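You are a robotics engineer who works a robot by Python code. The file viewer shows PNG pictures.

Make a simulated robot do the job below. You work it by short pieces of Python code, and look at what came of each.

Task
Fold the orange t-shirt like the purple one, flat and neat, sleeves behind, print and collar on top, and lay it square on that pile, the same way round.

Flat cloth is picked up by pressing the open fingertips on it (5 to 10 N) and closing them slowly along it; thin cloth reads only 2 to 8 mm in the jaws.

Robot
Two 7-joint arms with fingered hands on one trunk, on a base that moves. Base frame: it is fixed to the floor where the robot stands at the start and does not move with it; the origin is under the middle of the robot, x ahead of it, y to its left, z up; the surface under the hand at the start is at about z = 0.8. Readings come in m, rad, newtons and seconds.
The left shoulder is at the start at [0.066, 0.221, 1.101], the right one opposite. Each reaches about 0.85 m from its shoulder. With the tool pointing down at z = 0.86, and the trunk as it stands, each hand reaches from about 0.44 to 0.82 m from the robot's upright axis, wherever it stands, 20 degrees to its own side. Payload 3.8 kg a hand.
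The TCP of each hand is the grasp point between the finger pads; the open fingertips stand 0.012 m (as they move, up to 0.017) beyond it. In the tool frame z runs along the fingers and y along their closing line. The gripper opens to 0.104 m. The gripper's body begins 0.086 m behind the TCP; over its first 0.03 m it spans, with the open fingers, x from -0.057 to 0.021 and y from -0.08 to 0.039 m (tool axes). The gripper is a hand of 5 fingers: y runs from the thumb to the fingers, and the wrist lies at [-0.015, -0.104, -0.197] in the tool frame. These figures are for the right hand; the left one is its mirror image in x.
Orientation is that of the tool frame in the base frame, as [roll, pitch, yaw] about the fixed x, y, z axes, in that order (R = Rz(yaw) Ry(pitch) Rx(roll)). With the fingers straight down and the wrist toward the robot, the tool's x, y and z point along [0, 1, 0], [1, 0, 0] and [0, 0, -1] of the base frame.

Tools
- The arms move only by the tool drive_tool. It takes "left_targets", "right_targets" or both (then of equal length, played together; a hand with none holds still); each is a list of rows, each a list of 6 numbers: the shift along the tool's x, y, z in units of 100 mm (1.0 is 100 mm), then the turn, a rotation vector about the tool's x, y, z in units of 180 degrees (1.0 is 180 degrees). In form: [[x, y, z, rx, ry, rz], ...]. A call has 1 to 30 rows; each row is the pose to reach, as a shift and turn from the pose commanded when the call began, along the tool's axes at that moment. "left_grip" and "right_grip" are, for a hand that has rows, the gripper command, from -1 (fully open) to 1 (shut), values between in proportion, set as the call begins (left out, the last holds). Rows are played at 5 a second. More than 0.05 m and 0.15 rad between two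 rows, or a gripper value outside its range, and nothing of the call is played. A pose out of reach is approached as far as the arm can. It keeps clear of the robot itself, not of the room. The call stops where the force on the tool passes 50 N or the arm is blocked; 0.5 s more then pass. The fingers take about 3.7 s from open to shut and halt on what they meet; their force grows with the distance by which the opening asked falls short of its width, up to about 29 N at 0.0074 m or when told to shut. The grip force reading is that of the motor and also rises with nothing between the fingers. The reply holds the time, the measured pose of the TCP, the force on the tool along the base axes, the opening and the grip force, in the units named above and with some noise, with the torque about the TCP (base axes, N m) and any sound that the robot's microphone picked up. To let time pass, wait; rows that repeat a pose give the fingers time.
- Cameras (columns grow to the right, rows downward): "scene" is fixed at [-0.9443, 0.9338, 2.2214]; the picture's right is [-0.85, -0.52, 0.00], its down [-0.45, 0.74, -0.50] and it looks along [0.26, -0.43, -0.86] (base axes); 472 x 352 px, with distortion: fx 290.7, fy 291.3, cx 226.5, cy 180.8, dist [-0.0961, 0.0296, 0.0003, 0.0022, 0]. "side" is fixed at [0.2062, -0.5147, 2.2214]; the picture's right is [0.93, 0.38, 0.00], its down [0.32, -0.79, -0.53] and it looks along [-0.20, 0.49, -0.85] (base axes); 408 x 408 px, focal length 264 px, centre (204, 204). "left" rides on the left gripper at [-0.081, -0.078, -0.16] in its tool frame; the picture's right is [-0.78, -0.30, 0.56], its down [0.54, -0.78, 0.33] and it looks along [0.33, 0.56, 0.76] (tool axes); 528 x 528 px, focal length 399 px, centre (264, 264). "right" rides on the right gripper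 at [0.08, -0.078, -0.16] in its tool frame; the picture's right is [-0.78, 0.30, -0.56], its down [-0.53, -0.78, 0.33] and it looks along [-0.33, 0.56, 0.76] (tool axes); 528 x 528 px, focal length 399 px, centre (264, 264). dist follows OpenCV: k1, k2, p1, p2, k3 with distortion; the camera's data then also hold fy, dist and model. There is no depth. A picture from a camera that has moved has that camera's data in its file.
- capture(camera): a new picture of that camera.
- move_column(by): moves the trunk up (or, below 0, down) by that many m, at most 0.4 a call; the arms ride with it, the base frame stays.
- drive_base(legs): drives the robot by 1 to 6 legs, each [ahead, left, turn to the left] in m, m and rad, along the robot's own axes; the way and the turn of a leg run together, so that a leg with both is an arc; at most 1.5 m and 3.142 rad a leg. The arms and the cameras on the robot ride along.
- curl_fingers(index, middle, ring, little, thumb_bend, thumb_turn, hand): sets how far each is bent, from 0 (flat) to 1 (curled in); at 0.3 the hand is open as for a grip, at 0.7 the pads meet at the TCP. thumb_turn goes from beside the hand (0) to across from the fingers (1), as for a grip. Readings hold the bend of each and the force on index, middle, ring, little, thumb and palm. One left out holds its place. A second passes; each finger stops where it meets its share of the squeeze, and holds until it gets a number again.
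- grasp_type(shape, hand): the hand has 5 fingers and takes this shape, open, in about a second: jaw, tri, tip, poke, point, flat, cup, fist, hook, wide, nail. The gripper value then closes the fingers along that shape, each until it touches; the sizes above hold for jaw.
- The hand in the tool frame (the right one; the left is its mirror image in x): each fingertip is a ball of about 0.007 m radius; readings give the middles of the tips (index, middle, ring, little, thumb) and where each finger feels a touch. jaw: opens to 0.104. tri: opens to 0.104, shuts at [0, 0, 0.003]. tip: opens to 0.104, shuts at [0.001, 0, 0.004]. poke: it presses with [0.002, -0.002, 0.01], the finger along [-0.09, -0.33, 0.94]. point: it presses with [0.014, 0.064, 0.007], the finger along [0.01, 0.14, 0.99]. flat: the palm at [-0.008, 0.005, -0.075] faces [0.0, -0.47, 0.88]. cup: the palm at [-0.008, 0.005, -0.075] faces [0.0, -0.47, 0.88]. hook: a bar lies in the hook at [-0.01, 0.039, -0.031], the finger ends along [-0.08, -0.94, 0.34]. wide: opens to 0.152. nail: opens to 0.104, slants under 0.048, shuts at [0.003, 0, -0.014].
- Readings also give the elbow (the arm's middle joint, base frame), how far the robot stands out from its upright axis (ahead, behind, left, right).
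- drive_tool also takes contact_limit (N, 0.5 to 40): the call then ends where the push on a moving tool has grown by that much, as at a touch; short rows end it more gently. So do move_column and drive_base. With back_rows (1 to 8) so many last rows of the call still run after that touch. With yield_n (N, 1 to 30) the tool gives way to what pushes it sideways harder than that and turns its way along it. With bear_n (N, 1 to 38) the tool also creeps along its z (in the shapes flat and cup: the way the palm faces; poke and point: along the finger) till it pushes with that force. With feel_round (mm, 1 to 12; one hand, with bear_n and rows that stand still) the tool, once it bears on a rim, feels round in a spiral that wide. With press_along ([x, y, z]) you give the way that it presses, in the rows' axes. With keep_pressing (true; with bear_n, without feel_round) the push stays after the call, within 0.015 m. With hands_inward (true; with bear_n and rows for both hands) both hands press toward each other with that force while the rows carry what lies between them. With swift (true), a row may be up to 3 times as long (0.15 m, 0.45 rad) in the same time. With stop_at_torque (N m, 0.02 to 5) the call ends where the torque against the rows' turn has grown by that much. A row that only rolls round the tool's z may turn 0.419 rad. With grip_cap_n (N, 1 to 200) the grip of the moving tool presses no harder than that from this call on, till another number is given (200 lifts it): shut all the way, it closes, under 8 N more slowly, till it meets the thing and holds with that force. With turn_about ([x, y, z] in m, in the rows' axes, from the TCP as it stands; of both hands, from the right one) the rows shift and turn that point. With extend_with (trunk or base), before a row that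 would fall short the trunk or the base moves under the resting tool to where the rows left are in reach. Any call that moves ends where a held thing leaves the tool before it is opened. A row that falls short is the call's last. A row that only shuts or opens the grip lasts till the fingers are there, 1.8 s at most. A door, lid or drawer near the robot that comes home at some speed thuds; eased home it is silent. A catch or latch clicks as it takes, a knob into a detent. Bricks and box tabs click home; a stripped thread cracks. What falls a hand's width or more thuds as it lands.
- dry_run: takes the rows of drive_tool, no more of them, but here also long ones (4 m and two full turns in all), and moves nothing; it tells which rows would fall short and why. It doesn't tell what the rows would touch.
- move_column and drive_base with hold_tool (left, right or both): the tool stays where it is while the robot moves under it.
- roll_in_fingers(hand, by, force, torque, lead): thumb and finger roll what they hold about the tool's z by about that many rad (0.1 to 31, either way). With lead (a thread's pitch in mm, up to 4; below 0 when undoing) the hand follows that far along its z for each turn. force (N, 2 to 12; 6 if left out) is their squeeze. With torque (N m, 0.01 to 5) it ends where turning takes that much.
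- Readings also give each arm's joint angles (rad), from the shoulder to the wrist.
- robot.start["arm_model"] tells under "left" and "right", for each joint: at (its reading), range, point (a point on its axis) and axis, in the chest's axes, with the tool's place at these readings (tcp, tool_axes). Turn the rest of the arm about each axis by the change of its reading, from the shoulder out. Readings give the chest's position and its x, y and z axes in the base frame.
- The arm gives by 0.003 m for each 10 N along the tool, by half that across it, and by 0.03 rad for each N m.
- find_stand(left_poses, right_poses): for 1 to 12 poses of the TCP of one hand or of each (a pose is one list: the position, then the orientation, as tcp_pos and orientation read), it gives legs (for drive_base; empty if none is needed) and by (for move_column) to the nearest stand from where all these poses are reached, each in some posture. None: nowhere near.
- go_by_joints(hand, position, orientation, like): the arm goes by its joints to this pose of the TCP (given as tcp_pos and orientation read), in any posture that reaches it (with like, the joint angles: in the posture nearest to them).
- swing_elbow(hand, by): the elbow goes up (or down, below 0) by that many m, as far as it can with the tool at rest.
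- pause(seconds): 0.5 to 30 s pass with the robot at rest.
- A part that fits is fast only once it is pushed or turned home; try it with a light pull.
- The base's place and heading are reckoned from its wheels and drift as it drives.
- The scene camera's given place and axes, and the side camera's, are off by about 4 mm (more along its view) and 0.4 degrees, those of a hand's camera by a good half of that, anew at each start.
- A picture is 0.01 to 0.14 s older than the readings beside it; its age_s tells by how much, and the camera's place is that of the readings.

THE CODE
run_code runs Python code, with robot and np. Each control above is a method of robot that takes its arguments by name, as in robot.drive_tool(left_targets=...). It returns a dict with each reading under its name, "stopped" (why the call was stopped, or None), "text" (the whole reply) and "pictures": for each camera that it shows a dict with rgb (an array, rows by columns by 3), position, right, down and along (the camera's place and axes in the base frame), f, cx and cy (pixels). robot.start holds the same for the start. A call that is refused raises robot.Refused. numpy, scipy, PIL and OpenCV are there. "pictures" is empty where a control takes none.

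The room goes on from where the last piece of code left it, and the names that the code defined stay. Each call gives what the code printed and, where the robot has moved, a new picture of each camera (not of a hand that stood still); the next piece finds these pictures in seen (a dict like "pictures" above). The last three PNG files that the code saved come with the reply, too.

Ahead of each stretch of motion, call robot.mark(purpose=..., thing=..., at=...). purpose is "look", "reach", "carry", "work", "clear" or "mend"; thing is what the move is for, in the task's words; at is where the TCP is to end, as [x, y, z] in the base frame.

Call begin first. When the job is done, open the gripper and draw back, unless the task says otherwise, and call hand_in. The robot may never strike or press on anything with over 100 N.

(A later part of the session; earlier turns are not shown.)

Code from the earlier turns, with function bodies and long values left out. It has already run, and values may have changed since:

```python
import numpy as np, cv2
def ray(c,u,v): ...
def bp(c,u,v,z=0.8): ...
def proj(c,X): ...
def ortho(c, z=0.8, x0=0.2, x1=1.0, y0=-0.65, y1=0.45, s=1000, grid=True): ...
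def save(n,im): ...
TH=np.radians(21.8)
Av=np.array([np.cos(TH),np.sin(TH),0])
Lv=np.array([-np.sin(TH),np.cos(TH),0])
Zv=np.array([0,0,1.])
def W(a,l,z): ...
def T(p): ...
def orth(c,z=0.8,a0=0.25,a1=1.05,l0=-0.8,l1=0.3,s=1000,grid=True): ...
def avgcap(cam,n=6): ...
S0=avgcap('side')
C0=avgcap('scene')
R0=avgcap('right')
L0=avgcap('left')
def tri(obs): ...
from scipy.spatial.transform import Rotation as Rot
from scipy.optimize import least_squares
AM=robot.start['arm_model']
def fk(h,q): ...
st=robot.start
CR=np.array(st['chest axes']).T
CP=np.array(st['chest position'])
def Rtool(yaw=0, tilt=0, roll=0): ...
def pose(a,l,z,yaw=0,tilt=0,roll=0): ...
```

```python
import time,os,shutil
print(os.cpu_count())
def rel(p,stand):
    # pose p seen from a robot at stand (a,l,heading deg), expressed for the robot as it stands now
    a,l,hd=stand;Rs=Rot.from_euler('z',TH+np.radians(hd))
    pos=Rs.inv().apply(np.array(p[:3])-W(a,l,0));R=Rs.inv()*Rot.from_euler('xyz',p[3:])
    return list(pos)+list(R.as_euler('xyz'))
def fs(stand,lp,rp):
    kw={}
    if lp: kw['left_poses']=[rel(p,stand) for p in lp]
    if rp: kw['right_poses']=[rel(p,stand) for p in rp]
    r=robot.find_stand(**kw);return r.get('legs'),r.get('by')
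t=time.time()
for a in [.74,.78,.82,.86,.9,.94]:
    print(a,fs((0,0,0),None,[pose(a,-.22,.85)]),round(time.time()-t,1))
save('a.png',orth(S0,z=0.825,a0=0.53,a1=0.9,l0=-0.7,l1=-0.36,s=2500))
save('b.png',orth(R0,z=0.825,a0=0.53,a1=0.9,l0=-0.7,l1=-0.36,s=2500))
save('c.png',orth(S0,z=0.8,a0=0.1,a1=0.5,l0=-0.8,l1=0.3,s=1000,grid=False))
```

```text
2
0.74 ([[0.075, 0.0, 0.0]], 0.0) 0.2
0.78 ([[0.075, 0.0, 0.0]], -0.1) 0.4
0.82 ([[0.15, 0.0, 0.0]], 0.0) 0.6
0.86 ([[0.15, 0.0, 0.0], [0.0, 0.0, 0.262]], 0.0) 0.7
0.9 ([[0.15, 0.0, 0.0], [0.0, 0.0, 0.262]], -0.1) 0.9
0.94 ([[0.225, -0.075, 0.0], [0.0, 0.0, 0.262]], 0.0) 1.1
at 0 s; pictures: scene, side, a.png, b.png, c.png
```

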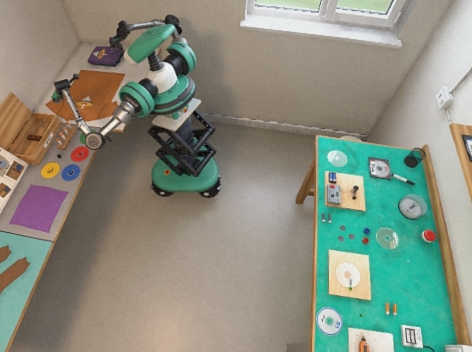

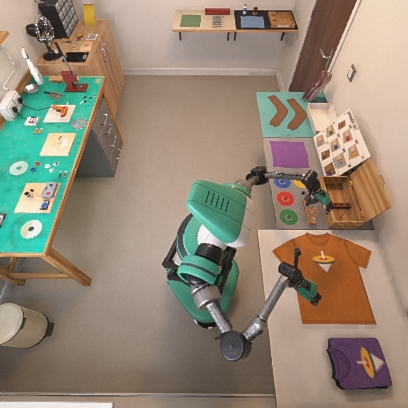

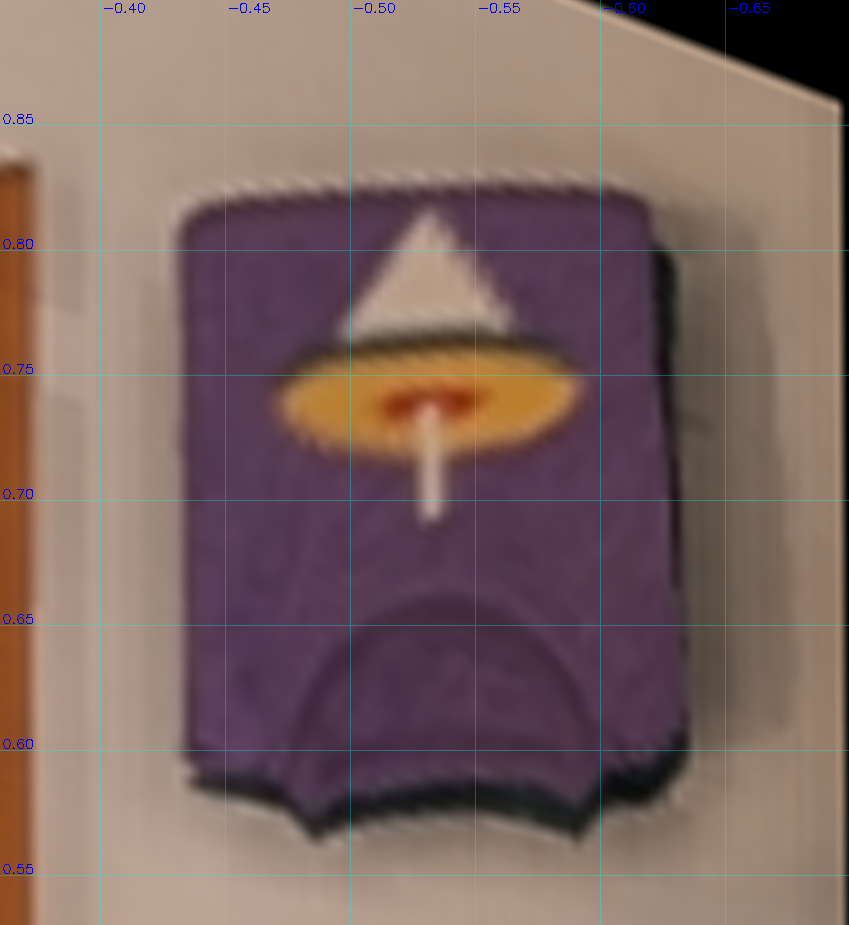

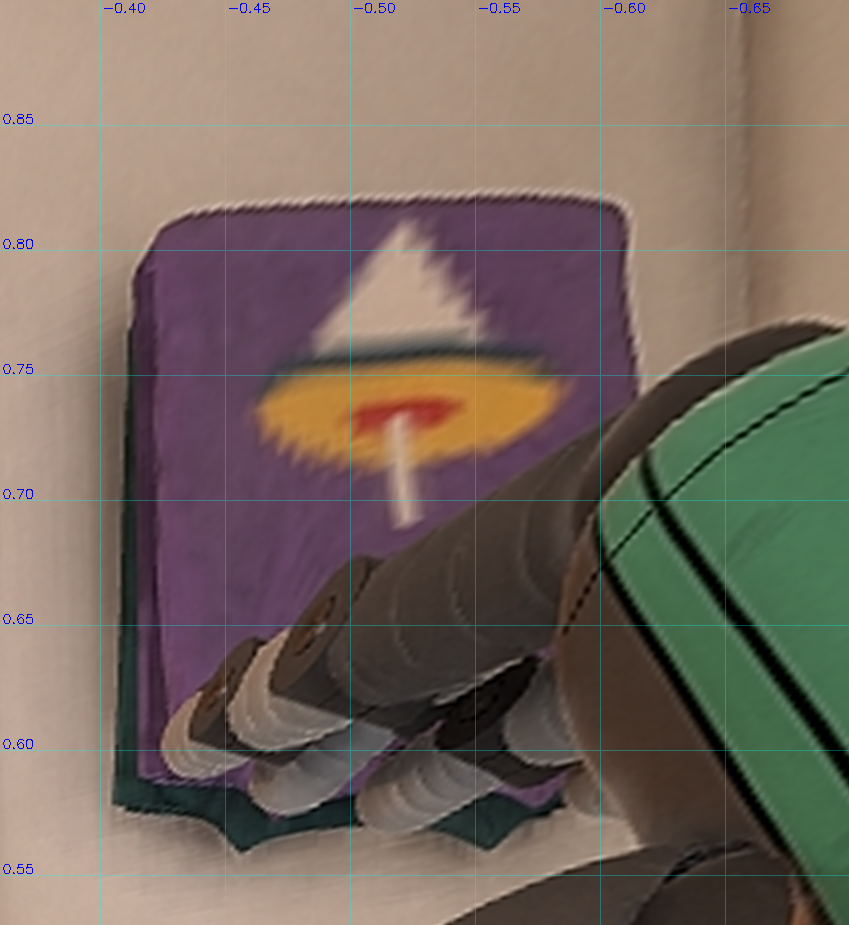

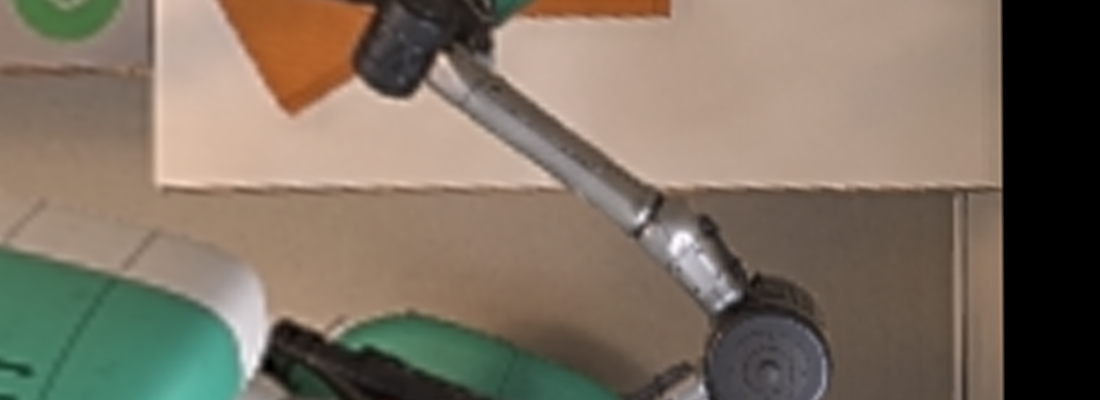

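```python
from scipy.spatial.transform import Slerp
ST=dict(robot.start)
def cur(h): return np.array(ST[h+'_tcp_pos']),Rot.from_euler('xyz',ST[h+'_orientation'])
def rows_from(p0,R0,poses):
    out=[]
    for p in poses:
        d=R0.inv().apply(np.array(p[:3])-p0)*10
        rv=(R0.inv()*Rot.from_euler('xyz',p[3:])).as_rotvec()/np.pi
        out.append([float(x) for x in np.r_[d,rv]])
    return out
def dry(stand,lp,rp):
    kw={}
    for h,ps in (('left',lp),('right',rp)):
        if ps: kw[h+'_targets']=rows_from(*cur(h),[rel(p,stand) if stand else p for p in ps])
    return robot.dry_run(**kw)['text']
S1=(0.07,-0.135,0)
def both(seq,l1=.078,l2=-.348): return [pose(a,l1,z,0,t) for a,z,t in seq],[pose(a,l2,z,0,t) for a,z,t in seq]
print('B1',dry(S1,*both([(.70,.95,0),(.764,.812,0),(.58,1.0,0),(.68,.90,0),(.75,.82,-15),(.76,.9,0),(.568,.9,0),(.568,.812,0),(.74,1.0,20),(.66,.9,30),(.57,.82,45)])))
print('A1',dry(S1,*both([(.70,.95,0),(.764,.812,0),(.78,1.0,20),(.84,1.2,45),(.66,1.0,45),(.48,.82,45)])))
for S in [(0.05,0.0,-30),(0.05,0.05,-45),(0.05,-0.1,-20)]:
  for yw in (-90,-70):
    print('B3 grasp',S,yw,dry(S,[pose(.70,.1,1.0,-40),pose(.745,-.12,.95,yw),pose(.745,-.12,.812,yw),pose(.745,-.12,1.1,yw)],[pose(.55,-.2,1.0,-40),pose(.585,-.12,.95,yw),pose(.585,-.12,.812,yw),pose(.585,-.12,1.1,yw)]))
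for S in [(0.08,-0.3,0),(0.12,-0.3,-10),(0.12,-0.3,-20)]:
  for yw,tl in ((0,0),(-20,0),(-20,15)):
    print('B3 end',S,yw,tl,dry(S,[pose(.58,-.45,1.1,yw,tl,-12),pose(.81,-.45,.85,yw,tl,-12)],[pose(.58,-.61,1.1,yw,tl),pose(.81,-.61,.85,yw,tl)]))
```

```text
(base frame): [[0.557, 0.116, 1.097], [0.543, 0.107, 1.096], [0.528, 0.098, 1.1], [0.514, 0.092, 1.119], [0.494, 0.214, 1.098]]
B3 grasp (0.05, 0.0, -30) -70 right hand would fall short: row 4 (row 4: joint 2 at its end (1 is at the shoulder); short by 0.035 m and 0.0 rad; no clear posture reaches the last pose from here; it does with the base 0.1 m ahead and 0.0 to the left; it does with the tool turned by [0.262, 0.017, 0.0] rad about the base axes; with extend_with the robot looks for a place from which the rows are in reach)
left fingertips at the last pose, as now bent (base frame): [[0.702, 0.201, 1.097], [0.714, 0.214, 1.096], [0.726, 0.226, 1.1], [0.733, 0.24, 1.119], [0.616, 0.281, 1.098]]
right fingertips at the last pose, as now bent (base frame): [[0.571, 0.131, 1.097], [0.561, 0.117, 1.096], [0.55, 0.104, 1.1], [0.539, 0.094, 1.119], [0.478, 0.201, 1.098]]
B3 grasp (0.05, 0.05, -45) -90 right hand would fall short: row 2, 3, 4 (row 2: joint 2 at its end (1 is at the shoulder); short by 0.051 m and 0.454 rad; no clear posture reaches the last pose from here; it does with the base 0.141 m ahead and 0.141 to the left; with extend_with the robot looks for a place from which the rows are in reach)
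left fingertips at the last pose, as now bent (base frame): [[0.648, 0.326, 1.097], [0.661, 0.337, 1.096], [0.674, 0.348, 1.1], [0.682, 0.361, 1.119], [0.57, 0.413, 1.098]]
right fingertips at the last pose, as now bent (base frame): [[0.544, 0.221, 1.097], [0.532, 0.208, 1.096], [0.52, 0.196, 1.1], [0.508, 0.187, 1.119], [0.457, 0.3, 1.098]]
B3 grasp (0.05, 0.05, -45) -70 right hand would fall short: row 2, 3, 4 (row 2: joint 2 at its end (1 is at the shoulder); short by 0.036 m and 0.192 rad; no clear posture reaches the last pose from here; it does with the base 0.071 m ahead and 0.071 to the left; it does with the tool turned by [0.471, -0.227, 0.0] rad about the base axes; with extend_with the robot looks for a place from which the rows are in reach)
left fingertips at the last pose, as now bent (base frame): [[0.662, 0.341, 1.097], [0.67, 0.356, 1.096], [0.678, 0.371, 1.1], [0.681, 0.386, 1.119], [0.558, 0.396, 1.098]]
right fingertips at the last pose, as now bent (base frame): [[0.553, 0.239, 1.097], [0.547, 0.223, 1.096], [0.54, 0.208, 1.1], [0.532, 0.195, 1.119], [0.445, 0.283, 1.098]]
B3 grasp (0.05, -0.1, -20) -90 right hand would fall short: row 2, 3, 4 (row 2: joint 2, 6 at its end (1 is at the shoulder); short by 0.022 m and 0.175 rad; no clear posture reaches the last pose from here; it does with the base 0.071 m ahead and 0.071 to the left; it does with the tool turned by [0.471, -0.227, 0.0] rad about the base axes; with extend_with the robot looks for a place from which the rows are in reach)
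left fingertips at the last pose, as now bent (base frame): [[0.674, 0.162, 1.097], [0.69, 0.167, 1.096], [0.707, 0.172, 1.1], [0.72, 0.18, 1.119], [0.64, 0.274, 1.098]]
right fingertips at the last pose, as now bent (base frame): [[0.535, 0.111, 1.097], [0.519, 0.105, 1.096], [0.503, 0.099, 1.1], [0.488, 0.096, 1.119], [0.489, 0.219, 1.098]]
B3 grasp (0.05, -0.1, -20) -70 right hand would fall short: row 3, 4 (row 3: joint 2 at its end (1 is at the shoulder); short by 0.08 m and 0.0 rad; no clear posture reaches the last pose from here; it does with the base 0.071 m ahead and 0.071 to the left; it does with the tool turned by [0.262, -0.017, 0.0] rad about the base axes; with extend_with the robot looks for a place from which the rows are in reach)
left fingertips at the last pose, as now bent (base frame): [[0.692, 0.17, 1.097], [0.706, 0.181, 1.096], [0.72, 0.191, 1.1], [0.729, 0.203, 1.119], [0.622, 0.264, 1.098]]
right fingertips at the last pose, as now bent (base frame): [[0.551, 0.123, 1.097], [0.539, 0.112, 1.096], [0.526, 0.101, 1.1], [0.513, 0.093, 1.119], [0.472, 0.209, 1.098]]
B3 end (0.08, -0.3, 0) 0 0 left hand would fall short: row 2 (row 2: joint 2 at its end (1 is at the shoulder); short by 0.034 m and 0.0 rad; the last pose is in reach with the trunk moved by -0.05 m; with extend_with the robot looks for a place from which the rows are in reach)
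left fingertips at the last pose, as now bent (base frame): [[0.788, -0.156, 0.848], [0.789, -0.14, 0.843], [0.79, -0.122, 0.844], [0.787, -0.104, 0.859], [0.671, -0.15, 0.848]]
right fingertips at the last pose, as now bent (base frame): [[0.788, -0.304, 0.847], [0.789, -0.321, 0.846], [0.789, -0.338, 0.85], [0.787, -0.353, 0.869], [0.671, -0.31, 0.848]]
B3 end (0.08, -0.3, 0) -20 0 left hand would fall short: row 2 (row 2: the arm is stretched; short by 0.046 m and 0.0 rad; the last pose is in reach with the trunk moved by -0.1 m; with extend_with the robot looks for a place from which the rows are in reach)
left fingertips at the last pose, as now bent (base frame): [[0.782, -0.176, 0.848], [0.788, -0.161, 0.843], [0.795, -0.145, 0.844], [0.799, -0.126, 0.859], [0.674, -0.13, 0.848]]
right fingertips at the last pose, as now bent (base frame): [[0.786, -0.325, 0.847], [0.781, -0.341, 0.846], [0.776, -0.357, 0.85], [0.769, -0.37, 0.869], [0.674, -0.29, 0.848]]
B3 end (0.08, -0.3, 0) -20 15 every row is in reach
left fingertips at the last pose, as now bent (base frame): [[0.782, -0.172, 0.863], [0.789, -0.157, 0.858], [0.795, -0.141, 0.859], [0.793, -0.121, 0.873], [0.675, -0.134, 0.833]]
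right fingertips at the last pose, as now bent (base frame): [[0.785, -0.324, 0.863], [0.781, -0.341, 0.862], [0.774, -0.356, 0.866], [0.762, -0.368, 0.884], [0.677, -0.291, 0.833]]
B3 end (0.12, -0.3, -10) 0 0 every row is in reach
left fingertips at the last pose, as now bent (base frame): [[0.763, -0.024, 0.848], [0.762, -0.008, 0.843], [0.759, 0.01, 0.844], [0.753, 0.027, 0.859], [0.647, -0.038, 0.848]]
right fingertips at the last pose, as now bent (base frame): [[0.789, -0.17, 0.847], [0.793, -0.186, 0.846], [0.796, -0.203, 0.85], [0.797, -0.218, 0.869], [0.675, -0.196, 0.848]]
B3 end (0.12, -0.3, -10) -20 0 every row is in reach
left fingertips at the last pose, as now bent (base frame): [[0.761, -0.044, 0.848], [0.765, -0.028, 0.843], [0.769, -0.011, 0.844], [0.769, 0.008, 0.859], [0.647, -0.018, 0.848]]
right fingertips at the last pose, as now bent (base frame): [[0.791, -0.19, 0.847], [0.789, -0.207, 0.846], [0.786, -0.224, 0.85], [0.782, -0.238, 0.869], [0.675, -0.176, 0.848]]
B3 end (0.12, -0.3, -10) -20 15 every row is in reach
left fingertips at the last pose, as now bent (base frame): [[0.761, -0.041, 0.863], [0.765, -0.025, 0.859], [0.768, -0.008, 0.859], [0.763, 0.012, 0.873], [0.649, -0.021, 0.833]]
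right fingertips at the last pose, as now bent (base frame): [[0.79, -0.19, 0.863], [0.788, -0.207, 0.862], [0.784, -0.223, 0.866], [0.775, -0.237, 0.884], [0.678, -0.176, 0.833]]
B3 end (0.12, -0.3, -20) 0 0 every row is in reach
left fingertips at the last pose, as now bent (base frame): [[0.756, 0.109, 0.848], [0.751, 0.125, 0.844], [0.746, 0.141, 0.844], [0.737, 0.158, 0.86], [0.644, 0.075, 0.848]]
right fingertips at the last pose, as now bent (base frame): [[0.807, -0.03, 0.848], [0.814, -0.046, 0.847], [0.819, -0.062, 0.851], [0.823, -0.077, 0.87], [0.699, -0.076, 0.848]]
B3 end (0.12, -0.3, -20) -20 0 every row is in reach
left fingertips at the last pose, as now bent (base frame): [[0.757, 0.089, 0.848], [0.758, 0.105, 0.844], [0.759, 0.123, 0.844], [0.756, 0.141, 0.86], [0.64, 0.095, 0.848]]
right fingertips at the last pose, as now bent (base frame): [[0.812, -0.05, 0.848], [0.813, -0.067, 0.847], [0.813, -0.084, 0.851], [0.811, -0.099, 0.87], [0.695, -0.056, 0.848]]
B3 end (0.12, -0.3, -20) -20 15 every row is in reach
left fingertips at the last pose, as now bent (base frame): [[0.756, 0.092, 0.863], [0.757, 0.108, 0.859], [0.757, 0.126, 0.859], [0.75, 0.144, 0.873], [0.643, 0.092, 0.833]]
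right fingertips at the last pose, as now bent (base frame): [[0.811, -0.05, 0.863], [0.812, -0.067, 0.862], [0.811, -0.084, 0.866], [0.804, -0.099, 0.884], [0.698, -0.056, 0.833]]
at 0 s; pictures: scene, side
```

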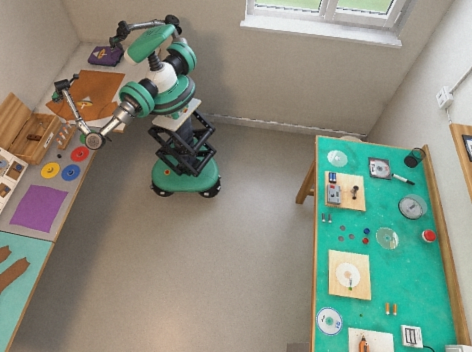

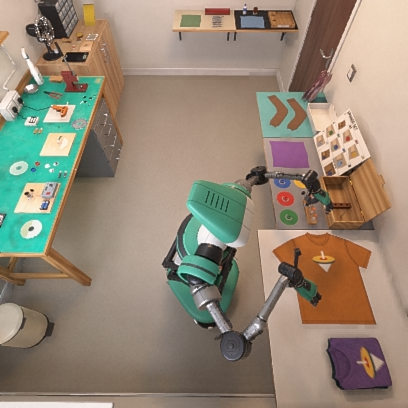

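```python
def rotm(ax,th):
    x,y,z=ax;K=np.array([[0,-z,y],[z,0,-x],[-y,x,0]]);return np.eye(3)+np.sin(th)*K+(1-np.cos(th))*K@K
AMn={h:{k:np.array(v,float) for k,v in AM[h].items()} for h in AM}
for h in AMn: AMn[h]['axis']/=np.linalg.norm(AMn[h]['axis'],axis=1)[:,None]
def fkj(h,q):
    m=AMn[h];R=np.eye(3);t=np.zeros(3);pts=[];axs=[]
    for i in range(7):
        p=R@m['point'][i]+t;ax=R@m['axis'][i];pts.append(p);axs.append(ax)
        Ri=rotm(ax,q[i]-m['at'][i]);R=Ri@R;t=Ri@(t-p)+p
    return R@m['tcp']+t,R@m['tool_axes'].T,np.array(pts),np.array(axs)
def ik(h,p,R,q,it=60,marg=0.08):
    lo=AMn[h]['range'][:,0]+marg;hi=AMn[h]['range'][:,1]-marg;lo[3]=0.3;q=np.clip(q,lo,hi)
    for k in range(it):
        pp,RR,pts,axs=fkj(h,q)
        e=np.r_[p-pp,0.3*cv2.Rodrigues(R@RR.T)[0].ravel()]
        if np.linalg.norm(e)<1e-3: break
        J=np.r_[np.cross(axs,pp-pts).T,0.3*axs.T]
        for _ in range(2):
            dq=J.T@np.linalg.solve(J@J.T+1e-3*np.eye(6),e)
            bad=((q<=lo)&(dq<0))|((q>=hi)&(dq>0));J[:,bad]=0
        dq*=min(1,0.4/np.abs(dq).max());q=np.clip(q+dq,lo,hi)
    return q,np.linalg.norm(e),pts
def ikp(h,ps,stand,q0=None,CR=CR,CP=CP):
    q=np.array(q0 if q0 is not None else AM[h]['at']);out=[]
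    for p in ps:
        p=rel(p,stand);q,e,pts=ik(h,CR.T@(np.array(p[:3])-CP),CR.T@Rot.from_euler('xyz',p[3:]).as_matrix(),q);out.append((e,q,CR@pts[3]+CP))
    return out
t=time.time()
for an in (0.43,0.50,0.585):
  print('near pinch a',an)
  for hd in (-45,-30,-15,0):
    s=''
    for l in (-0.1,0.0,0.1,0.2,0.3):
        S=(0.07,l,hd)
        eL=max(x[0] for x in ikp('left',[pose(an+.16,-.12,z,-90) for z in (.812,1.08)],S))
        eR=max(x[0] for x in ikp('right',[pose(an,-.12,z,-75) for z in (.812,1.08)],S))
        s+=' l=%.1f: %3d/%3d'%(l,eL*1000,eR*1000)
    print(hd,s)
print(time.time()-t)
```

```text
near pinch a 0.43
-45  l=-0.1:   0/ 66 l=0.0:   0/  0 l=0.1:   0/  0 l=0.2:   0/  0 l=0.3:   0/  0
-30  l=-0.1:   0/ 15 l=0.0:   0/  0 l=0.1:   0/  0 l=0.2:   0/  0 l=0.3:   2/  0
-15  l=-0.1:   0/  0 l=0.0:   0/  0 l=0.1:   0/  0 l=0.2:   0/  0 l=0.3:  54/  0
0  l=-0.1:   0/  0 l=0.0:   0/  0 l=0.1:   0/ 12 l=0.2:  51/ 58 l=0.3: 132/  0
near pinch a 0.5
-45  l=-0.1:   0/ 89 l=0.0:   0/ 25 l=0.1:   0/  0 l=0.2:   0/  0 l=0.3:   0/  0
-30  l=-0.1:   0/ 29 l=0.0:   0/  0 l=0.1:   0/  0 l=0.2:   0/  0 l=0.3:  37/  0
-15  l=-0.1:   0/  0 l=0.0:   0/  0 l=0.1:   0/  0 l=0.2:  30/  0 l=0.3:  86/  0
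0  l=-0.1:   0/  0 l=0.0:   0/  0 l=0.1:  42/  0 l=0.2:  85/  5 l=0.3: 154/  0
near pinch a 0.585
-45  l=-0.1:   0/156 l=0.0:   0/ 90 l=0.1:   0/ 34 l=0.2:   0/  7 l=0.3:  39/  2
-30  l=-0.1:   0/ 71 l=0.0:   0/ 11 l=0.1:   0/  0 l=0.2:  35/  0 l=0.3:  84/  0
-15  l=-0.1:   0/  5 l=0.0:   8/  0 l=0.1:  40/  0 l=0.2:  82/  0 l=0.3: 132/  0
0  l=-0.1:  33/  0 l=0.0:  55/  0 l=0.1:  87/  0 l=0.2: 134/  0 l=0.3: 195/  0
1.0173139572143555
at 0 s; pictures: none, as the robot has not moved
```

```python
def dry(stand,lp,rp):
    kw={}
    for h,ps in (('left',lp),('right',rp)):
        if ps: kw[h+'_targets']=rows_from(*cur(h),[rel(p,stand) if stand else p for p in ps])
    return ' | '.join(x for x in robot.dry_run(**kw)['text'].split('\n') if 'fingertips' not in x)
seq=[(.568,.88,0),(.568,.812,0),(.71,1.02,10),(.60,.92,20),(.48,.822,30),(.46,.87,25),(.675,.87,0),(.675,.812,0),(.49,.99,0),(.58,.91,-12),(.67,.822,-25),(.69,.88,-20)]
for S in [(0.0,-0.05,0),(0.03,-0.05,0),(0.06,-0.05,0)]:
    print(S,dry(S,*both(seq)))
for S in [(0.03,-0.05,0),(0.06,-0.05,-10),(0.06,-0.03,-15),(0.06,0.0,-20)]:
    print('B3',S,dry(S,[pose(.66,.078,.88,0),pose(.655,-.12,.88,-90,0,-8),pose(.655,-.12,.812,-90),pose(.655,-.12,1.08,-90)],[pose(.66,-.348,.88,0),pose(.5,-.25,.9,-30),pose(.495,-.12,.88,-70),pose(.495,-.12,.812,-70),pose(.495,-.12,1.08,-70)][1:]))
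```

```text
(0.0, -0.05, 0) right hand would fall short: row 5 (row 5: joint 5 at its end (1 is at the shoulder); short by 0.078 m and 0.105 rad; another posture of the arm reaches the last pose; with extend_with the robot looks for a place from which the rows are in reach)
(0.03, -0.05, 0) left hand would fall short: row 6 (row 6: joint 4 at its end (1 is at the shoulder); short by 0.036 m and 0.052 rad; another posture of the arm reaches the last pose; with extend_with the robot looks for a place from which the rows are in reach) | right hand would fall short: row 5, 6 (row 5: joint 5 at its end (1 is at the shoulder); short by 0.087 m and 0.105 rad; another posture of the arm reaches the last pose; with extend_with the robot looks for a place from which the rows are in reach)
(0.06, -0.05, 0) left hand would fall short: row 5, 6, 7 (row 5: joint 4 at its end (1 is at the shoulder); short by 0.038 m and 0.035 rad; another posture of the arm reaches the last pose; with extend_with the robot looks for a place from which the rows are in reach) | right hand would fall short: row 5, 6, 7 (row 5: joint 3, 5 at its end (1 is at the shoulder); short by 0.078 m and 0.105 rad; another posture of the arm reaches the last pose; with extend_with the robot looks for a place from which the rows are in reach)
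B3 (0.03, -0.05, 0) left hand would fall short: row 2, 4 (row 2: the arm is stretched; short by 0.006 m and 0.035 rad; no clear posture reaches the last pose from here; it does with the base 0.1 m ahead and 0.0 to the left; it does with the tool turned by [0.0, -0.524, 0.0] rad about the base axes; with extend_with the robot looks for a place from which the rows are in reach)
B3 (0.06, -0.05, -10) every row is in reach
B3 (0.06, -0.03, -15) every row is in reach
B3 (0.06, 0.0, -20) every row is in reach
at 0 s; pictures: scene, side
```

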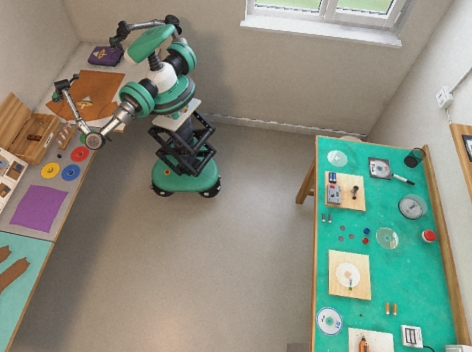

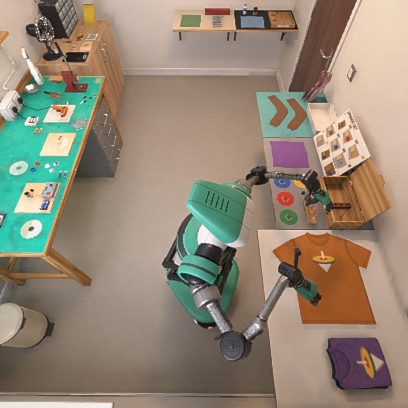

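```python
def mk(af,tl): return [(.568,.88,0),(.568,.812,0),(.70,1.02,15),(.60,.92,tl*.8),(af,.822,tl),(af-.015,.86,tl*.8),(af+.195,.87,0),(af+.195,.812,0),(af+.01,.99,0),(af+.1,.91,-12),(af+.19,.822,-25),(af+.2,.88,-20)]
for S in [(0.0,-0.05,0),(-0.02,-0.07,0),(0.0,-0.09,0),(0.02,-0.09,0)]:
  for af,tl in ((.49,15),(.49,25),(.52,25)):
    t=dry(S,*both(mk(af,tl)))
    print(S,af,tl,' || '.join(x[:110] for x in t.split(' | ')))
for h,i in (('left',0),('right',1)):
    for e,q,el in ikp(h,both(mk(.49,25))[i],(0,-0.07,0)): print(h,round(e,3),q.round(2),el.round(2))
```

```text
(0.0, -0.05, 0) 0.49 15 every row is in reach
(0.0, -0.05, 0) 0.49 25 right hand would fall short: row 11 (row 11: joint 7 at its end (1 is at the shoulder); short by 0.004 m and 0
(0.0, -0.05, 0) 0.52 25 left hand would fall short: row 11, 12 (row 11: the arm is stretched; short by 0.015 m and 0.035 rad; the last || right hand would fall short: row 11, 12 (row 11: joint 7 at its end (1 is at the shoulder); short by 0.029 m a
(-0.02, -0.07, 0) 0.49 15 left hand would fall short: row 11 (row 11: the arm is stretched; short by 0.004 m and 0.0 rad; another postur || right hand would fall short: row 11, 12 (row 11: joint 7 at its end (1 is at the shoulder); short by 0.012 m a
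(-0.02, -0.07, 0) 0.49 25 left hand would fall short: row 11 (row 11: the arm is stretched; short by 0.004 m and 0.0 rad; another postur || right hand would fall short: row 5, 11, 12 (row 5: joint 5 at its end (1 is at the shoulder); short by 0.048 m
(-0.02, -0.07, 0) 0.52 25 left hand would fall short: row 11, 12 (row 11: the arm is stretched; short by 0.03 m and 0.052 rad; the last  || right hand would fall short: row 5, 11, 12 (row 5: joint 5 at its end (1 is at the shoulder); short by 0.016 m
(0.0, -0.09, 0) 0.49 15 every row is in reach
(0.0, -0.09, 0) 0.49 25 right hand would fall short: row 5 (row 5: joint 5 at its end (1 is at the shoulder); short by 0.062 m and 0.0
(0.0, -0.09, 0) 0.52 25 left hand would fall short: row 11, 12 (row 11: the arm is stretched; short by 0.011 m and 0.017 rad; another  || right hand would fall short: row 5, 11, 12 (row 5: joint 5 at its end (1 is at the shoulder); short by 0.033 m
(0.02, -0.09, 0) 0.49 15 every row is in reach
(0.02, -0.09, 0) 0.49 25 left hand would fall short: row 6 (row 6: joint 4 at its end (1 is at the shoulder); short by 0.011 m and 0.01 || right hand would fall short: row 5, 6 (row 5: joint 5 at its end (1 is at the shoulder); short by 0.068 m and 
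(0.02, -0.09, 0) 0.52 25 right hand would fall short: row 5 (row 5: joint 5 at its end (1 is at the shoulder); short by 0.051 m and 0.0
left 0.0 [ 0.98  0.64 -0.71  1.93  0.57 -1.59  0.77] [0.26 0.38 0.94]
left 0.0 [ 0.87  0.66 -0.76  1.89  0.48 -1.44  0.8 ] [0.23 0.38 0.92]
left 0.0 [ 1.34  0.44 -0.69  1.51  0.5  -1.43  0.59] [0.32 0.33 1.01]
left 0.0 [ 0.92  0.7  -0.71  2.05  0.31 -1.37  0.85] [0.24 0.39 0.94]
left 0.0 [ 0.47  0.92 -0.78  2.37 -0.13 -1.23  1.17] [0.14 0.44 0.92]
left 0.006 [ 0.57  0.9  -0.72  2.43  0.1  -1.4   1.07] [0.16 0.44 0.93]
left 0.0 [ 1.2   0.42 -0.76  1.37  0.55 -1.38  0.57] [0.31 0.32 0.97]
left 0.0 [ 1.11  0.42 -0.79  1.32  0.51 -1.26  0.59] [0.3  0.32 0.95]
left 0.0 [ 1.13  0.66 -0.59  2.16  0.76 -1.93  0.85] [0.27 0.39 0.98]
left 0.0 [ 1.19  0.51 -0.71  1.64  0.74 -1.75  0.66] [0.3  0.35 0.98]
left 0.0 [ 1.45  0.15 -0.81  0.63  0.75 -1.48  0.31] [0.35 0.24 1.03]
left 0.0 [ 1.48  0.2  -0.8   0.78  0.74 -1.54  0.36] [0.35 0.26 1.04]
right 0.0 [ 1.57  1.21 -1.41  1.92 -2.1   1.09 -2.32] [ 0.2  -0.48  1.08]
right 0.0 [ 1.46  1.18 -1.48  1.88 -2.23  0.96 -2.25] [ 0.2  -0.48  1.06]
right 0.0 [ 1.75  0.93 -1.32  1.5  -2.11  1.05 -2.5 ] [ 0.26 -0.44  1.11]
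right 0.001 [ 1.52  1.29 -1.39  2.04 -2.47  0.89 -2.09] [ 0.17 -0.49  1.08]
right 0.012 [-0.13  0.39  0.2   2.34 -2.78  0.96 -2.92] [ 0.01 -0.36  0.85]
right 0.002 [-0.03  0.46  0.19  2.43 -2.78  1.21 -2.9 ] [ 0.03 -0.36  0.84]
right 0.0 [ 1.03  0.48 -0.37  1.35 -2.62  1.39 -2.92] [ 0.28 -0.35  0.94]
right 0.0 [ 0.95  0.48 -0.39  1.31 -2.64  1.27 -2.92] [ 0.27 -0.35  0.93]
right 0.0 [ 0.81  0.73 -0.09  2.15 -2.36  1.91 -2.68] [ 0.22 -0.42  0.94]
right 0.0 [ 1.01  0.61 -0.36  1.63 -2.44  1.77 -2.81] [ 0.26 -0.38  0.95]
right 0.005 [ 1.7   0.47 -1.64  0.67 -1.58  1.25 -2.92] [ 0.34 -0.33  1.08]
right 0.0 [ 1.79  0.52 -1.63  0.76 -1.59  1.27 -2.89] [ 0.33 -0.34  1.11]
at 0 s; pictures: scene, side
```

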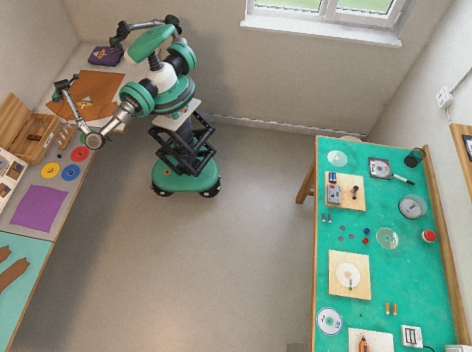

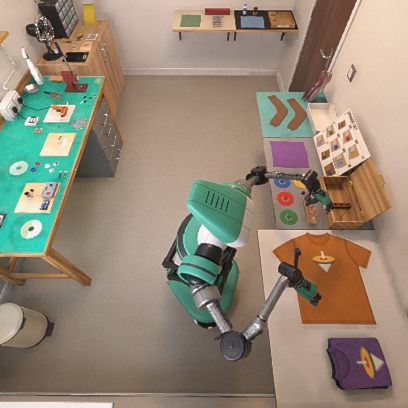

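```python
rng=np.random.default_rng(0)
def fam(h,p,stand,N=40,CR=CR,CP=CP):
    pr=rel(p,stand);pp=CR.T@(np.array(pr[:3])-CP);RR=CR.T@Rot.from_euler('xyz',pr[3:]).as_matrix()
    res={'flip':[],'norm':[]}
    Rs=Rot.from_euler('z',TH+np.radians(stand[2]))
    for k in range(N):
        q=np.array([rng.uniform(0,2.6),rng.uniform(-.2,1.6),rng.uniform(-2.4,.5),1.5,0,0,0])
        q[4:]=[-2,1.4,-2] if k%2 else [1,-1.4,.8]
        q,e,pts=ik(h,pp,RR,q)
        if e<1.5e-3:
            sh,el,wr=[T(Rs.apply(CR@pts[i]+CP)+W(stand[0],stand[1],0)) for i in (1,3,5)]
            u=(wr-sh)/np.linalg.norm(wr-sh);o=np.cross(u,[0,0,1.])*(1 if h=='right' else -1);o/=np.linalg.norm(o);up=np.array([0,0,1.])-u*u[2];up/=np.linalg.norm(up)
            res['flip' if q[5]>0 else 'norm'].append((np.degrees(np.arctan2((el-sh)@up,(el-sh)@o)),el[1],el[2]))
    s=''
    for k,v in res.items():
        if v:
            v=np.array(sorted(v));s+=' %s sw %4.0f(l%.2f z%.2f)..%4.0f(l%.2f) min l %.2f;'%(k,v[0,0],v[0,1],v[0,2],v[-1,0],v[-1,1],v[:,1].min())
        else: s+=' %s none;'%k
    return s
for nm,p,S in [('B1 end',pose(.49,-.348,.822,0,25),(0,-.05,0)),('B2 top',pose(.49,-.348,.99,0,0),(0.03,-.05,0)),('B2 end',pose(.68,-.348,.822,0,-25),(0.03,-.05,0)),
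  ('B3 grasp',pose(.505,-.12,.812,-70),(0.06,-.03,-15)),('B3 grasp85',pose(.505,-.12,.812,-85),(0.06,-.03,-15)),('B3 top',pose(.505,-.12,1.08,-70),(0.06,-.03,-15)),
  ('F1 top',pose(.59,-.61,1.09,0,0),(0.1,-.2,-15)),('F1 top t15',pose(.59,-.61,1.09,0,15),(0.1,-.2,-15)),('F1 mid',pose(.7,-.61,.97,0,10),(0.1,-.2,-15)),('F1 end',pose(.815,-.61,.85,0,12),(0.11,-.2,-15))]:
    print(nm,fam('right',p,S))
```

```text
B1 end  flip none; norm sw  -99(l-0.22 z0.81)..  12(l-0.56) min l -0.56;
B2 top  flip sw  -42(l-0.51 z0.96)..  -4(l-0.56) min l -0.56; norm sw  -51(l-0.48 z0.94)..  -4(l-0.56) min l -0.56;
B2 end  flip sw  -29(l-0.41 z1.02)..  13(l-0.42) min l -0.42; norm sw  -58(l-0.37 z0.98)..  20(l-0.42) min l -0.42;
B3 grasp  flip sw    3(l-0.33 z1.07)..  22(l-0.31) min l -0.33; norm sw    3(l-0.33 z1.07)..  15(l-0.32) min l -0.33;
B3 grasp85  flip sw    9(l-0.31 z1.09)..  17(l-0.30) min l -0.31; norm sw    9(l-0.31 z1.09)..  23(l-0.30) min l -0.31;
B3 top  flip sw   35(l-0.31 z1.28)..  39(l-0.31) min l -0.31; norm sw   35(l-0.31 z1.28)..  40(l-0.31) min l -0.31;
F1 top  flip sw  -47(l-0.67 z1.05)..  12(l-0.69) min l -0.71; norm sw  -59(l-0.65 z1.02)..  23(l-0.67) min l -0.71;
F1 top t15  flip sw  -52(l-0.67 z1.00)..  22(l-0.68) min l -0.72; norm sw  -64(l-0.64 z0.97)..  -6(l-0.72) min l -0.72;
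F1 mid  flip sw  -34(l-0.67 z1.02)..  12(l-0.69) min l -0.69; norm sw  -71(l-0.58 z0.95)..  13(l-0.68) min l -0.69;
F1 end  flip none; norm sw  -70(l-0.55 z0.98)..  15(l-0.61) min l -0.61;
at 0 s; pictures: none, as the robot has not moved
```

```python
for z in (0.85,1.1):
  for a in np.arange(.74,.92,.015):
    t=dry((0,0,0),[pose(a,.22,z)],None)
    print(z,round(a,3),t[t.find('short by'):][:120] if 'short by' in t else t)
```

```text
0.85 0.74 every row is in reach
0.85 0.755 every row is in reach
0.85 0.77 every row is in reach
0.85 0.785 every row is in reach
0.85 0.8 short by 0.01 m and 0.0 rad; the last pose is in reach with the trunk moved by -0.15 m; with extend_with the robot looks
0.85 0.815 short by 0.029 m and 0.0 rad; the last pose is in reach with the trunk moved by -0.05 m; with extend_with the robot look
0.85 0.83 short by 0.046 m and 0.0 rad; the last pose is in reach with the trunk moved by -0.1 m; with extend_with the robot looks
0.85 0.845 short by 0.063 m and 0.0 rad; the last pose is in reach with the trunk moved by -0.15 m; with extend_with the robot look
0.85 0.86 short by 0.079 m and 0.0 rad; no clear posture reaches the last pose from here; it does with the base 0.1 m ahead and 0.
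0.85 0.875 short by 0.097 m and 0.0 rad; no clear posture reaches the last pose from here; it does with the base 0.1 m ahead and 0.
0.85 0.89 short by 0.114 m and 0.0 rad; no clear posture reaches the last pose from here; it does with the base 0.1 m ahead and 0.
0.85 0.905 short by 0.129 m and 0.0 rad; no clear posture reaches the last pose from here; it does with the base 0.2 m ahead and 0.
0.85 0.92 short by 0.145 m and 0.0 rad; no clear posture reaches the last pose from here; it does with the base 0.2 m ahead and 0.
1.1 0.74 every row is in reach
1.1 0.755 every row is in reach
1.1 0.77 short by 0.01 m and 0.0 rad; no clear posture reaches the last pose from here; it does with the base 0.1 m ahead and 0.0
1.1 0.785 short by 0.026 m and 0.0 rad; no clear posture reaches the last pose from here; it does with the base 0.1 m ahead and 0.
1.1 0.8 short by 0.042 m and 0.0 rad; no clear posture reaches the last pose from here; it does with the base 0.1 m ahead and 0.
1.1 0.815 short by 0.058 m and 0.0 rad; no clear posture reaches the last pose from here; it does with the base 0.1 m ahead and 0.
1.1 0.83 short by 0.073 m and 0.0 rad; no clear posture reaches the last pose from here; it does with the base 0.2 m ahead and 0.
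1.1 0.845 short by 0.089 m and 0.0 rad; no clear posture reaches the last pose from here; it does with the base 0.2 m ahead and 0.
1.1 0.86 short by 0.104 m and 0.0 rad; no clear posture reaches the last pose from here; it does with the base 0.2 m ahead and 0.
1.1 0.875 short by 0.12 m and 0.0 rad; no clear posture reaches the last pose from here; it does with the base 0.2 m ahead and 0.0
1.1 0.89 short by 0.135 m and 0.0 rad; no clear posture reaches the last pose from here; it does with the base 0.2 m ahead and 0.
1.1 0.905 short by 0.15 m and 0.0 rad; no clear posture reaches the last pose from here; it does with the base 0.2 m ahead and 0.0
1.1 0.92 short by 0.165 m and 0.0 rad; no clear posture reaches the last pose from here; it does with the base 0.3 m ahead and 0.
at 0 s; pictures: scene, side
```

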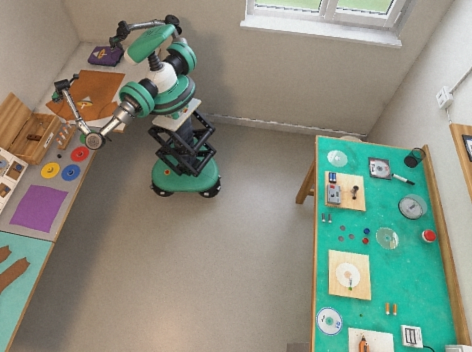

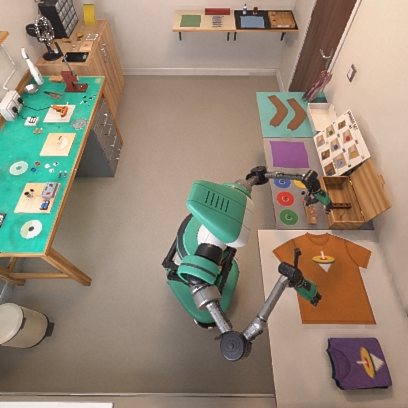

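```python
from scipy.interpolate import PchipInterpolator
LOG=[]
def upd(r,show=True):
    global ST
    for k,v in r.items():
        if k not in('pictures','text'): ST[k]=v
    LOG.append(r)
    if show:
        print('t',r.get('time_s'),'stopped',r.get('stopped'))
        for h in('left','right'):
            print(' ',h,'tcp',T(ST[h+'_tcp_pos']).round(4),'F',ST[h+'_ft_force'],'open',ST[h+'_opening'],'gf',ST[h+'_gripper_force'],'elb',T(ST[h+'_elbow']).round(2),'q',np.round(ST[h+'_joint angles'],2),'ff',ST[h+'_finger forces'])
        b=ST['robot x, y, heading'];print('  base',T([b[0],b[1],0])[:2].round(3),round(np.degrees(b[2]-TH),1),'chest',T(ST['chest position']).round(3))
        keys=tuple(k for k in r.keys())
        ex=[x for x in r['text'].split('\n') if x.split(':')[0] not in keys]
        if ex: print('  ',ex)
    return r
def leg_to(a,l,hd):
    b=ST['robot x, y, heading'];th=TH+np.radians(hd)-b[2]
    d=Rot.from_euler('z',-b[2]-th/2).apply(W(a,l,0)-[b[0],b[1],0])/np.sinc(th/2/np.pi)
    return [float(d[0]),float(d[1]),float(th)]
def curk(h):
    p,R=cur(h);R0=np.array([[0,1,0],[1,0,0],[0,0,-1.]]).T
    e=Rot.from_matrix(Rot.from_euler('z',-TH).as_matrix()@R.as_matrix()@R0.T).as_euler('ZXY',degrees=True)
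    return np.r_[T(p),e[0],-e[2],e[1]]
def path(h,keys,n,ease=True,ts=None,hold=0):
    K=np.array([curk(h)]+[list(k)+[0]*(6-len(k)) for k in keys])
    if ts is None:
        d=np.linalg.norm(np.diff(K[:,:3],axis=0),axis=1)+np.linalg.norm(np.diff(K[:,3:],axis=0),axis=1)*0.002+1e-4
        ts=np.r_[0,np.cumsum(d)]/d.sum()
    s=np.arange(1,n+1)/n
    if ease: s=s-0.7*np.sin(2*np.pi*s)/(2*np.pi)
    ks=PchipInterpolator(ts,K)(s)
    return [pose(*k) for k in ks]+[pose(*ks[-1])]*hold
def go(L=None,R=None,n=10,lg=None,rg=None,ease=True,ts=None,hold=0,test=False,**kw):
    for h,keys,g in(('left',L,lg),('right',R,rg)):
        if keys is not None:
            kw[h+'_targets']=rows_from(*cur(h),path(h,keys,n,ease,ts,hold))
            if g is not None: kw[h+'_grip']=g
    t=robot.dry_run(**{k:v for k,v in kw.items() if k.endswith('targets')})['text']
    t=' | '.join(x for x in t.split('\n') if 'fingertips' not in x)
    if test or 'every row' not in t:
        print('DRY:',t);return None
    return upd(robot.drive_tool(**kw))
def G(w): return float(1-2*w/0.104)
def mark(purpose,thing,a,l,z): robot.mark(purpose=purpose,thing=thing,at=[float(x) for x in W(a,l,z)])
mark('reach','orange t-shirt',.568,-.348,.9)
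upd(robot.drive_base(legs=[leg_to(0.01,-0.05,0)]))
q,e,_=ik('right',CR.T@(np.array(rel(pose(.568,-.348,.92),(0.01,-.05,0))[:3])-CP),CR.T@Rot.from_euler('xyz',rel(pose(.568,-.348,.92),(0.01,-.05,0))[3:]).as_matrix(),np.array([1.0,1.0,-0.6,1.9,1.0,-1.5,0.7]))
print(q,e)
```

```text
t 1.8 stopped None
  left tcp [0.4973 0.3251 1.0129] F [-0.1, -0.3, 0.1] open 0.1038 gf 0.1 elb [0.16 0.43 1.  ] q [ 0.66  1.11  0.1   2.04  1.12 -1.69  0.37] ff [0.0, 0.1, 0.0, 0.0, 0.0, 0.0]
  right tcp [ 0.4952 -0.1437  1.0535] F [0.0, 0.2, 0.2] open 0.1038 gf 0.0 elb [ 0.3  -0.46  1.14] q [ 1.92  0.78 -1.26  2.07 -1.89  1.68 -1.93] ff [0.0, 0.0, 0.0, 0.0, 0.0, 0.0]
  base [ 0.007 -0.048] 0.4 chest [ 0.034 -0.05   1.109]
[ 0.96251747  1.0934369  -0.57014261  1.94498393  0.96351484 -1.38889169
  0.60023067] 0.00022033959969370925
at 2 s; pictures: scene, right, left, side
```

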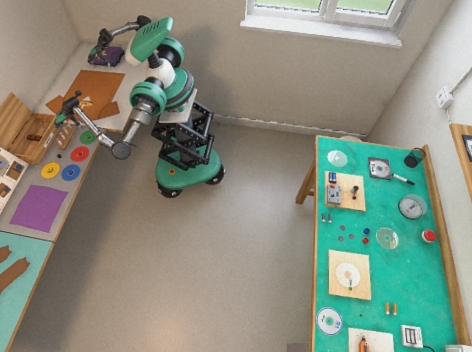

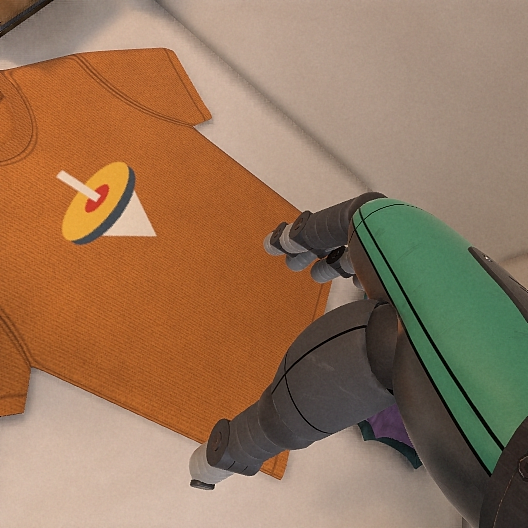

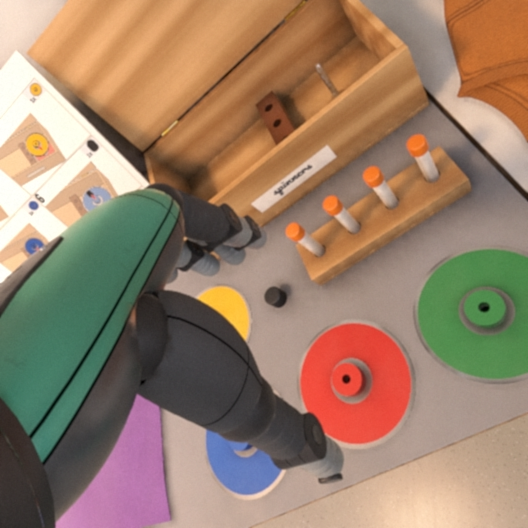

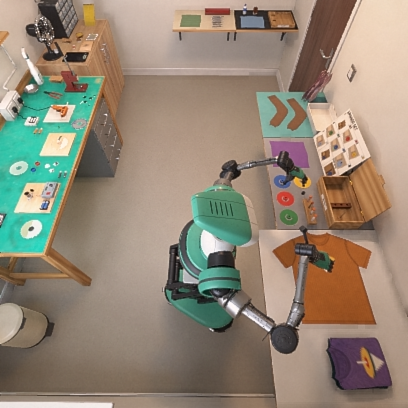

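```python
qR=q.copy()
def chest(): return np.array(ST['chest axes']).T,np.array(ST['chest position'])
cR,cP=chest();q0=np.array(ST['right_joint angles'])
for s in np.linspace(0,1,9):
    p,R,pts,_=fkj('right',q0+(qR-q0)*s)
    print(T(cR@p+cP).round(2),'cam',T(cR@(p+R@[.08,-.078,-.16])+cP).round(2),'elb',T(cR@pts[3]+cP).round(2),'z',T(cR@R[:,2]).round(2))
R1=seen['right'];S1p=avgcap('side')
save('a.png',orth(R1,a0=.33,a1=1.0,l0=-.45,l1=.2,s=1400));save('b.png',orth(S1p,a0=.33,a1=1.0,l0=-.45,l1=.2,s=1400))
```

```text
[ 0.49 -0.14  1.05] cam [ 0.42 -0.06  1.21] elb [ 0.3  -0.46  1.15] z [-0. -0. -1.]
[ 0.45 -0.05  1.07] cam [ 0.44 -0.08  1.26] elb [ 0.29 -0.47  1.12] z [-0.29  0.59 -0.76]
[0.43 0.   1.15] cam [ 0.48 -0.13  1.28] elb [ 0.29 -0.47  1.1 ] z [-0.39  0.92 -0.11]
[ 0.47 -0.01  1.25] cam [ 0.53 -0.2   1.25] elb [ 0.27 -0.48  1.08] z [-0.1   0.82  0.56]
[ 0.55 -0.09  1.3 ] cam [ 0.55 -0.24  1.18] elb [ 0.26 -0.49  1.06] z [0.44 0.4  0.8 ]
[ 0.64 -0.19  1.26] cam [ 0.53 -0.26  1.11] elb [ 0.25 -0.5   1.04] z [ 0.88 -0.06  0.47]
[ 0.68 -0.28  1.15] cam [ 0.5  -0.25  1.08] elb [ 0.23 -0.51  1.03] z [ 0.93 -0.31 -0.2 ]
[ 0.65 -0.33  1.02] cam [ 0.49 -0.25  1.08] elb [ 0.21 -0.52  1.02] z [ 0.56 -0.25 -0.79]
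[ 0.57 -0.35  0.92] cam [ 0.49 -0.27  1.08] elb [ 0.19 -0.52  1.01] z [ 0. -0. -1.]
at 2 s; pictures: a.png, b.png
```

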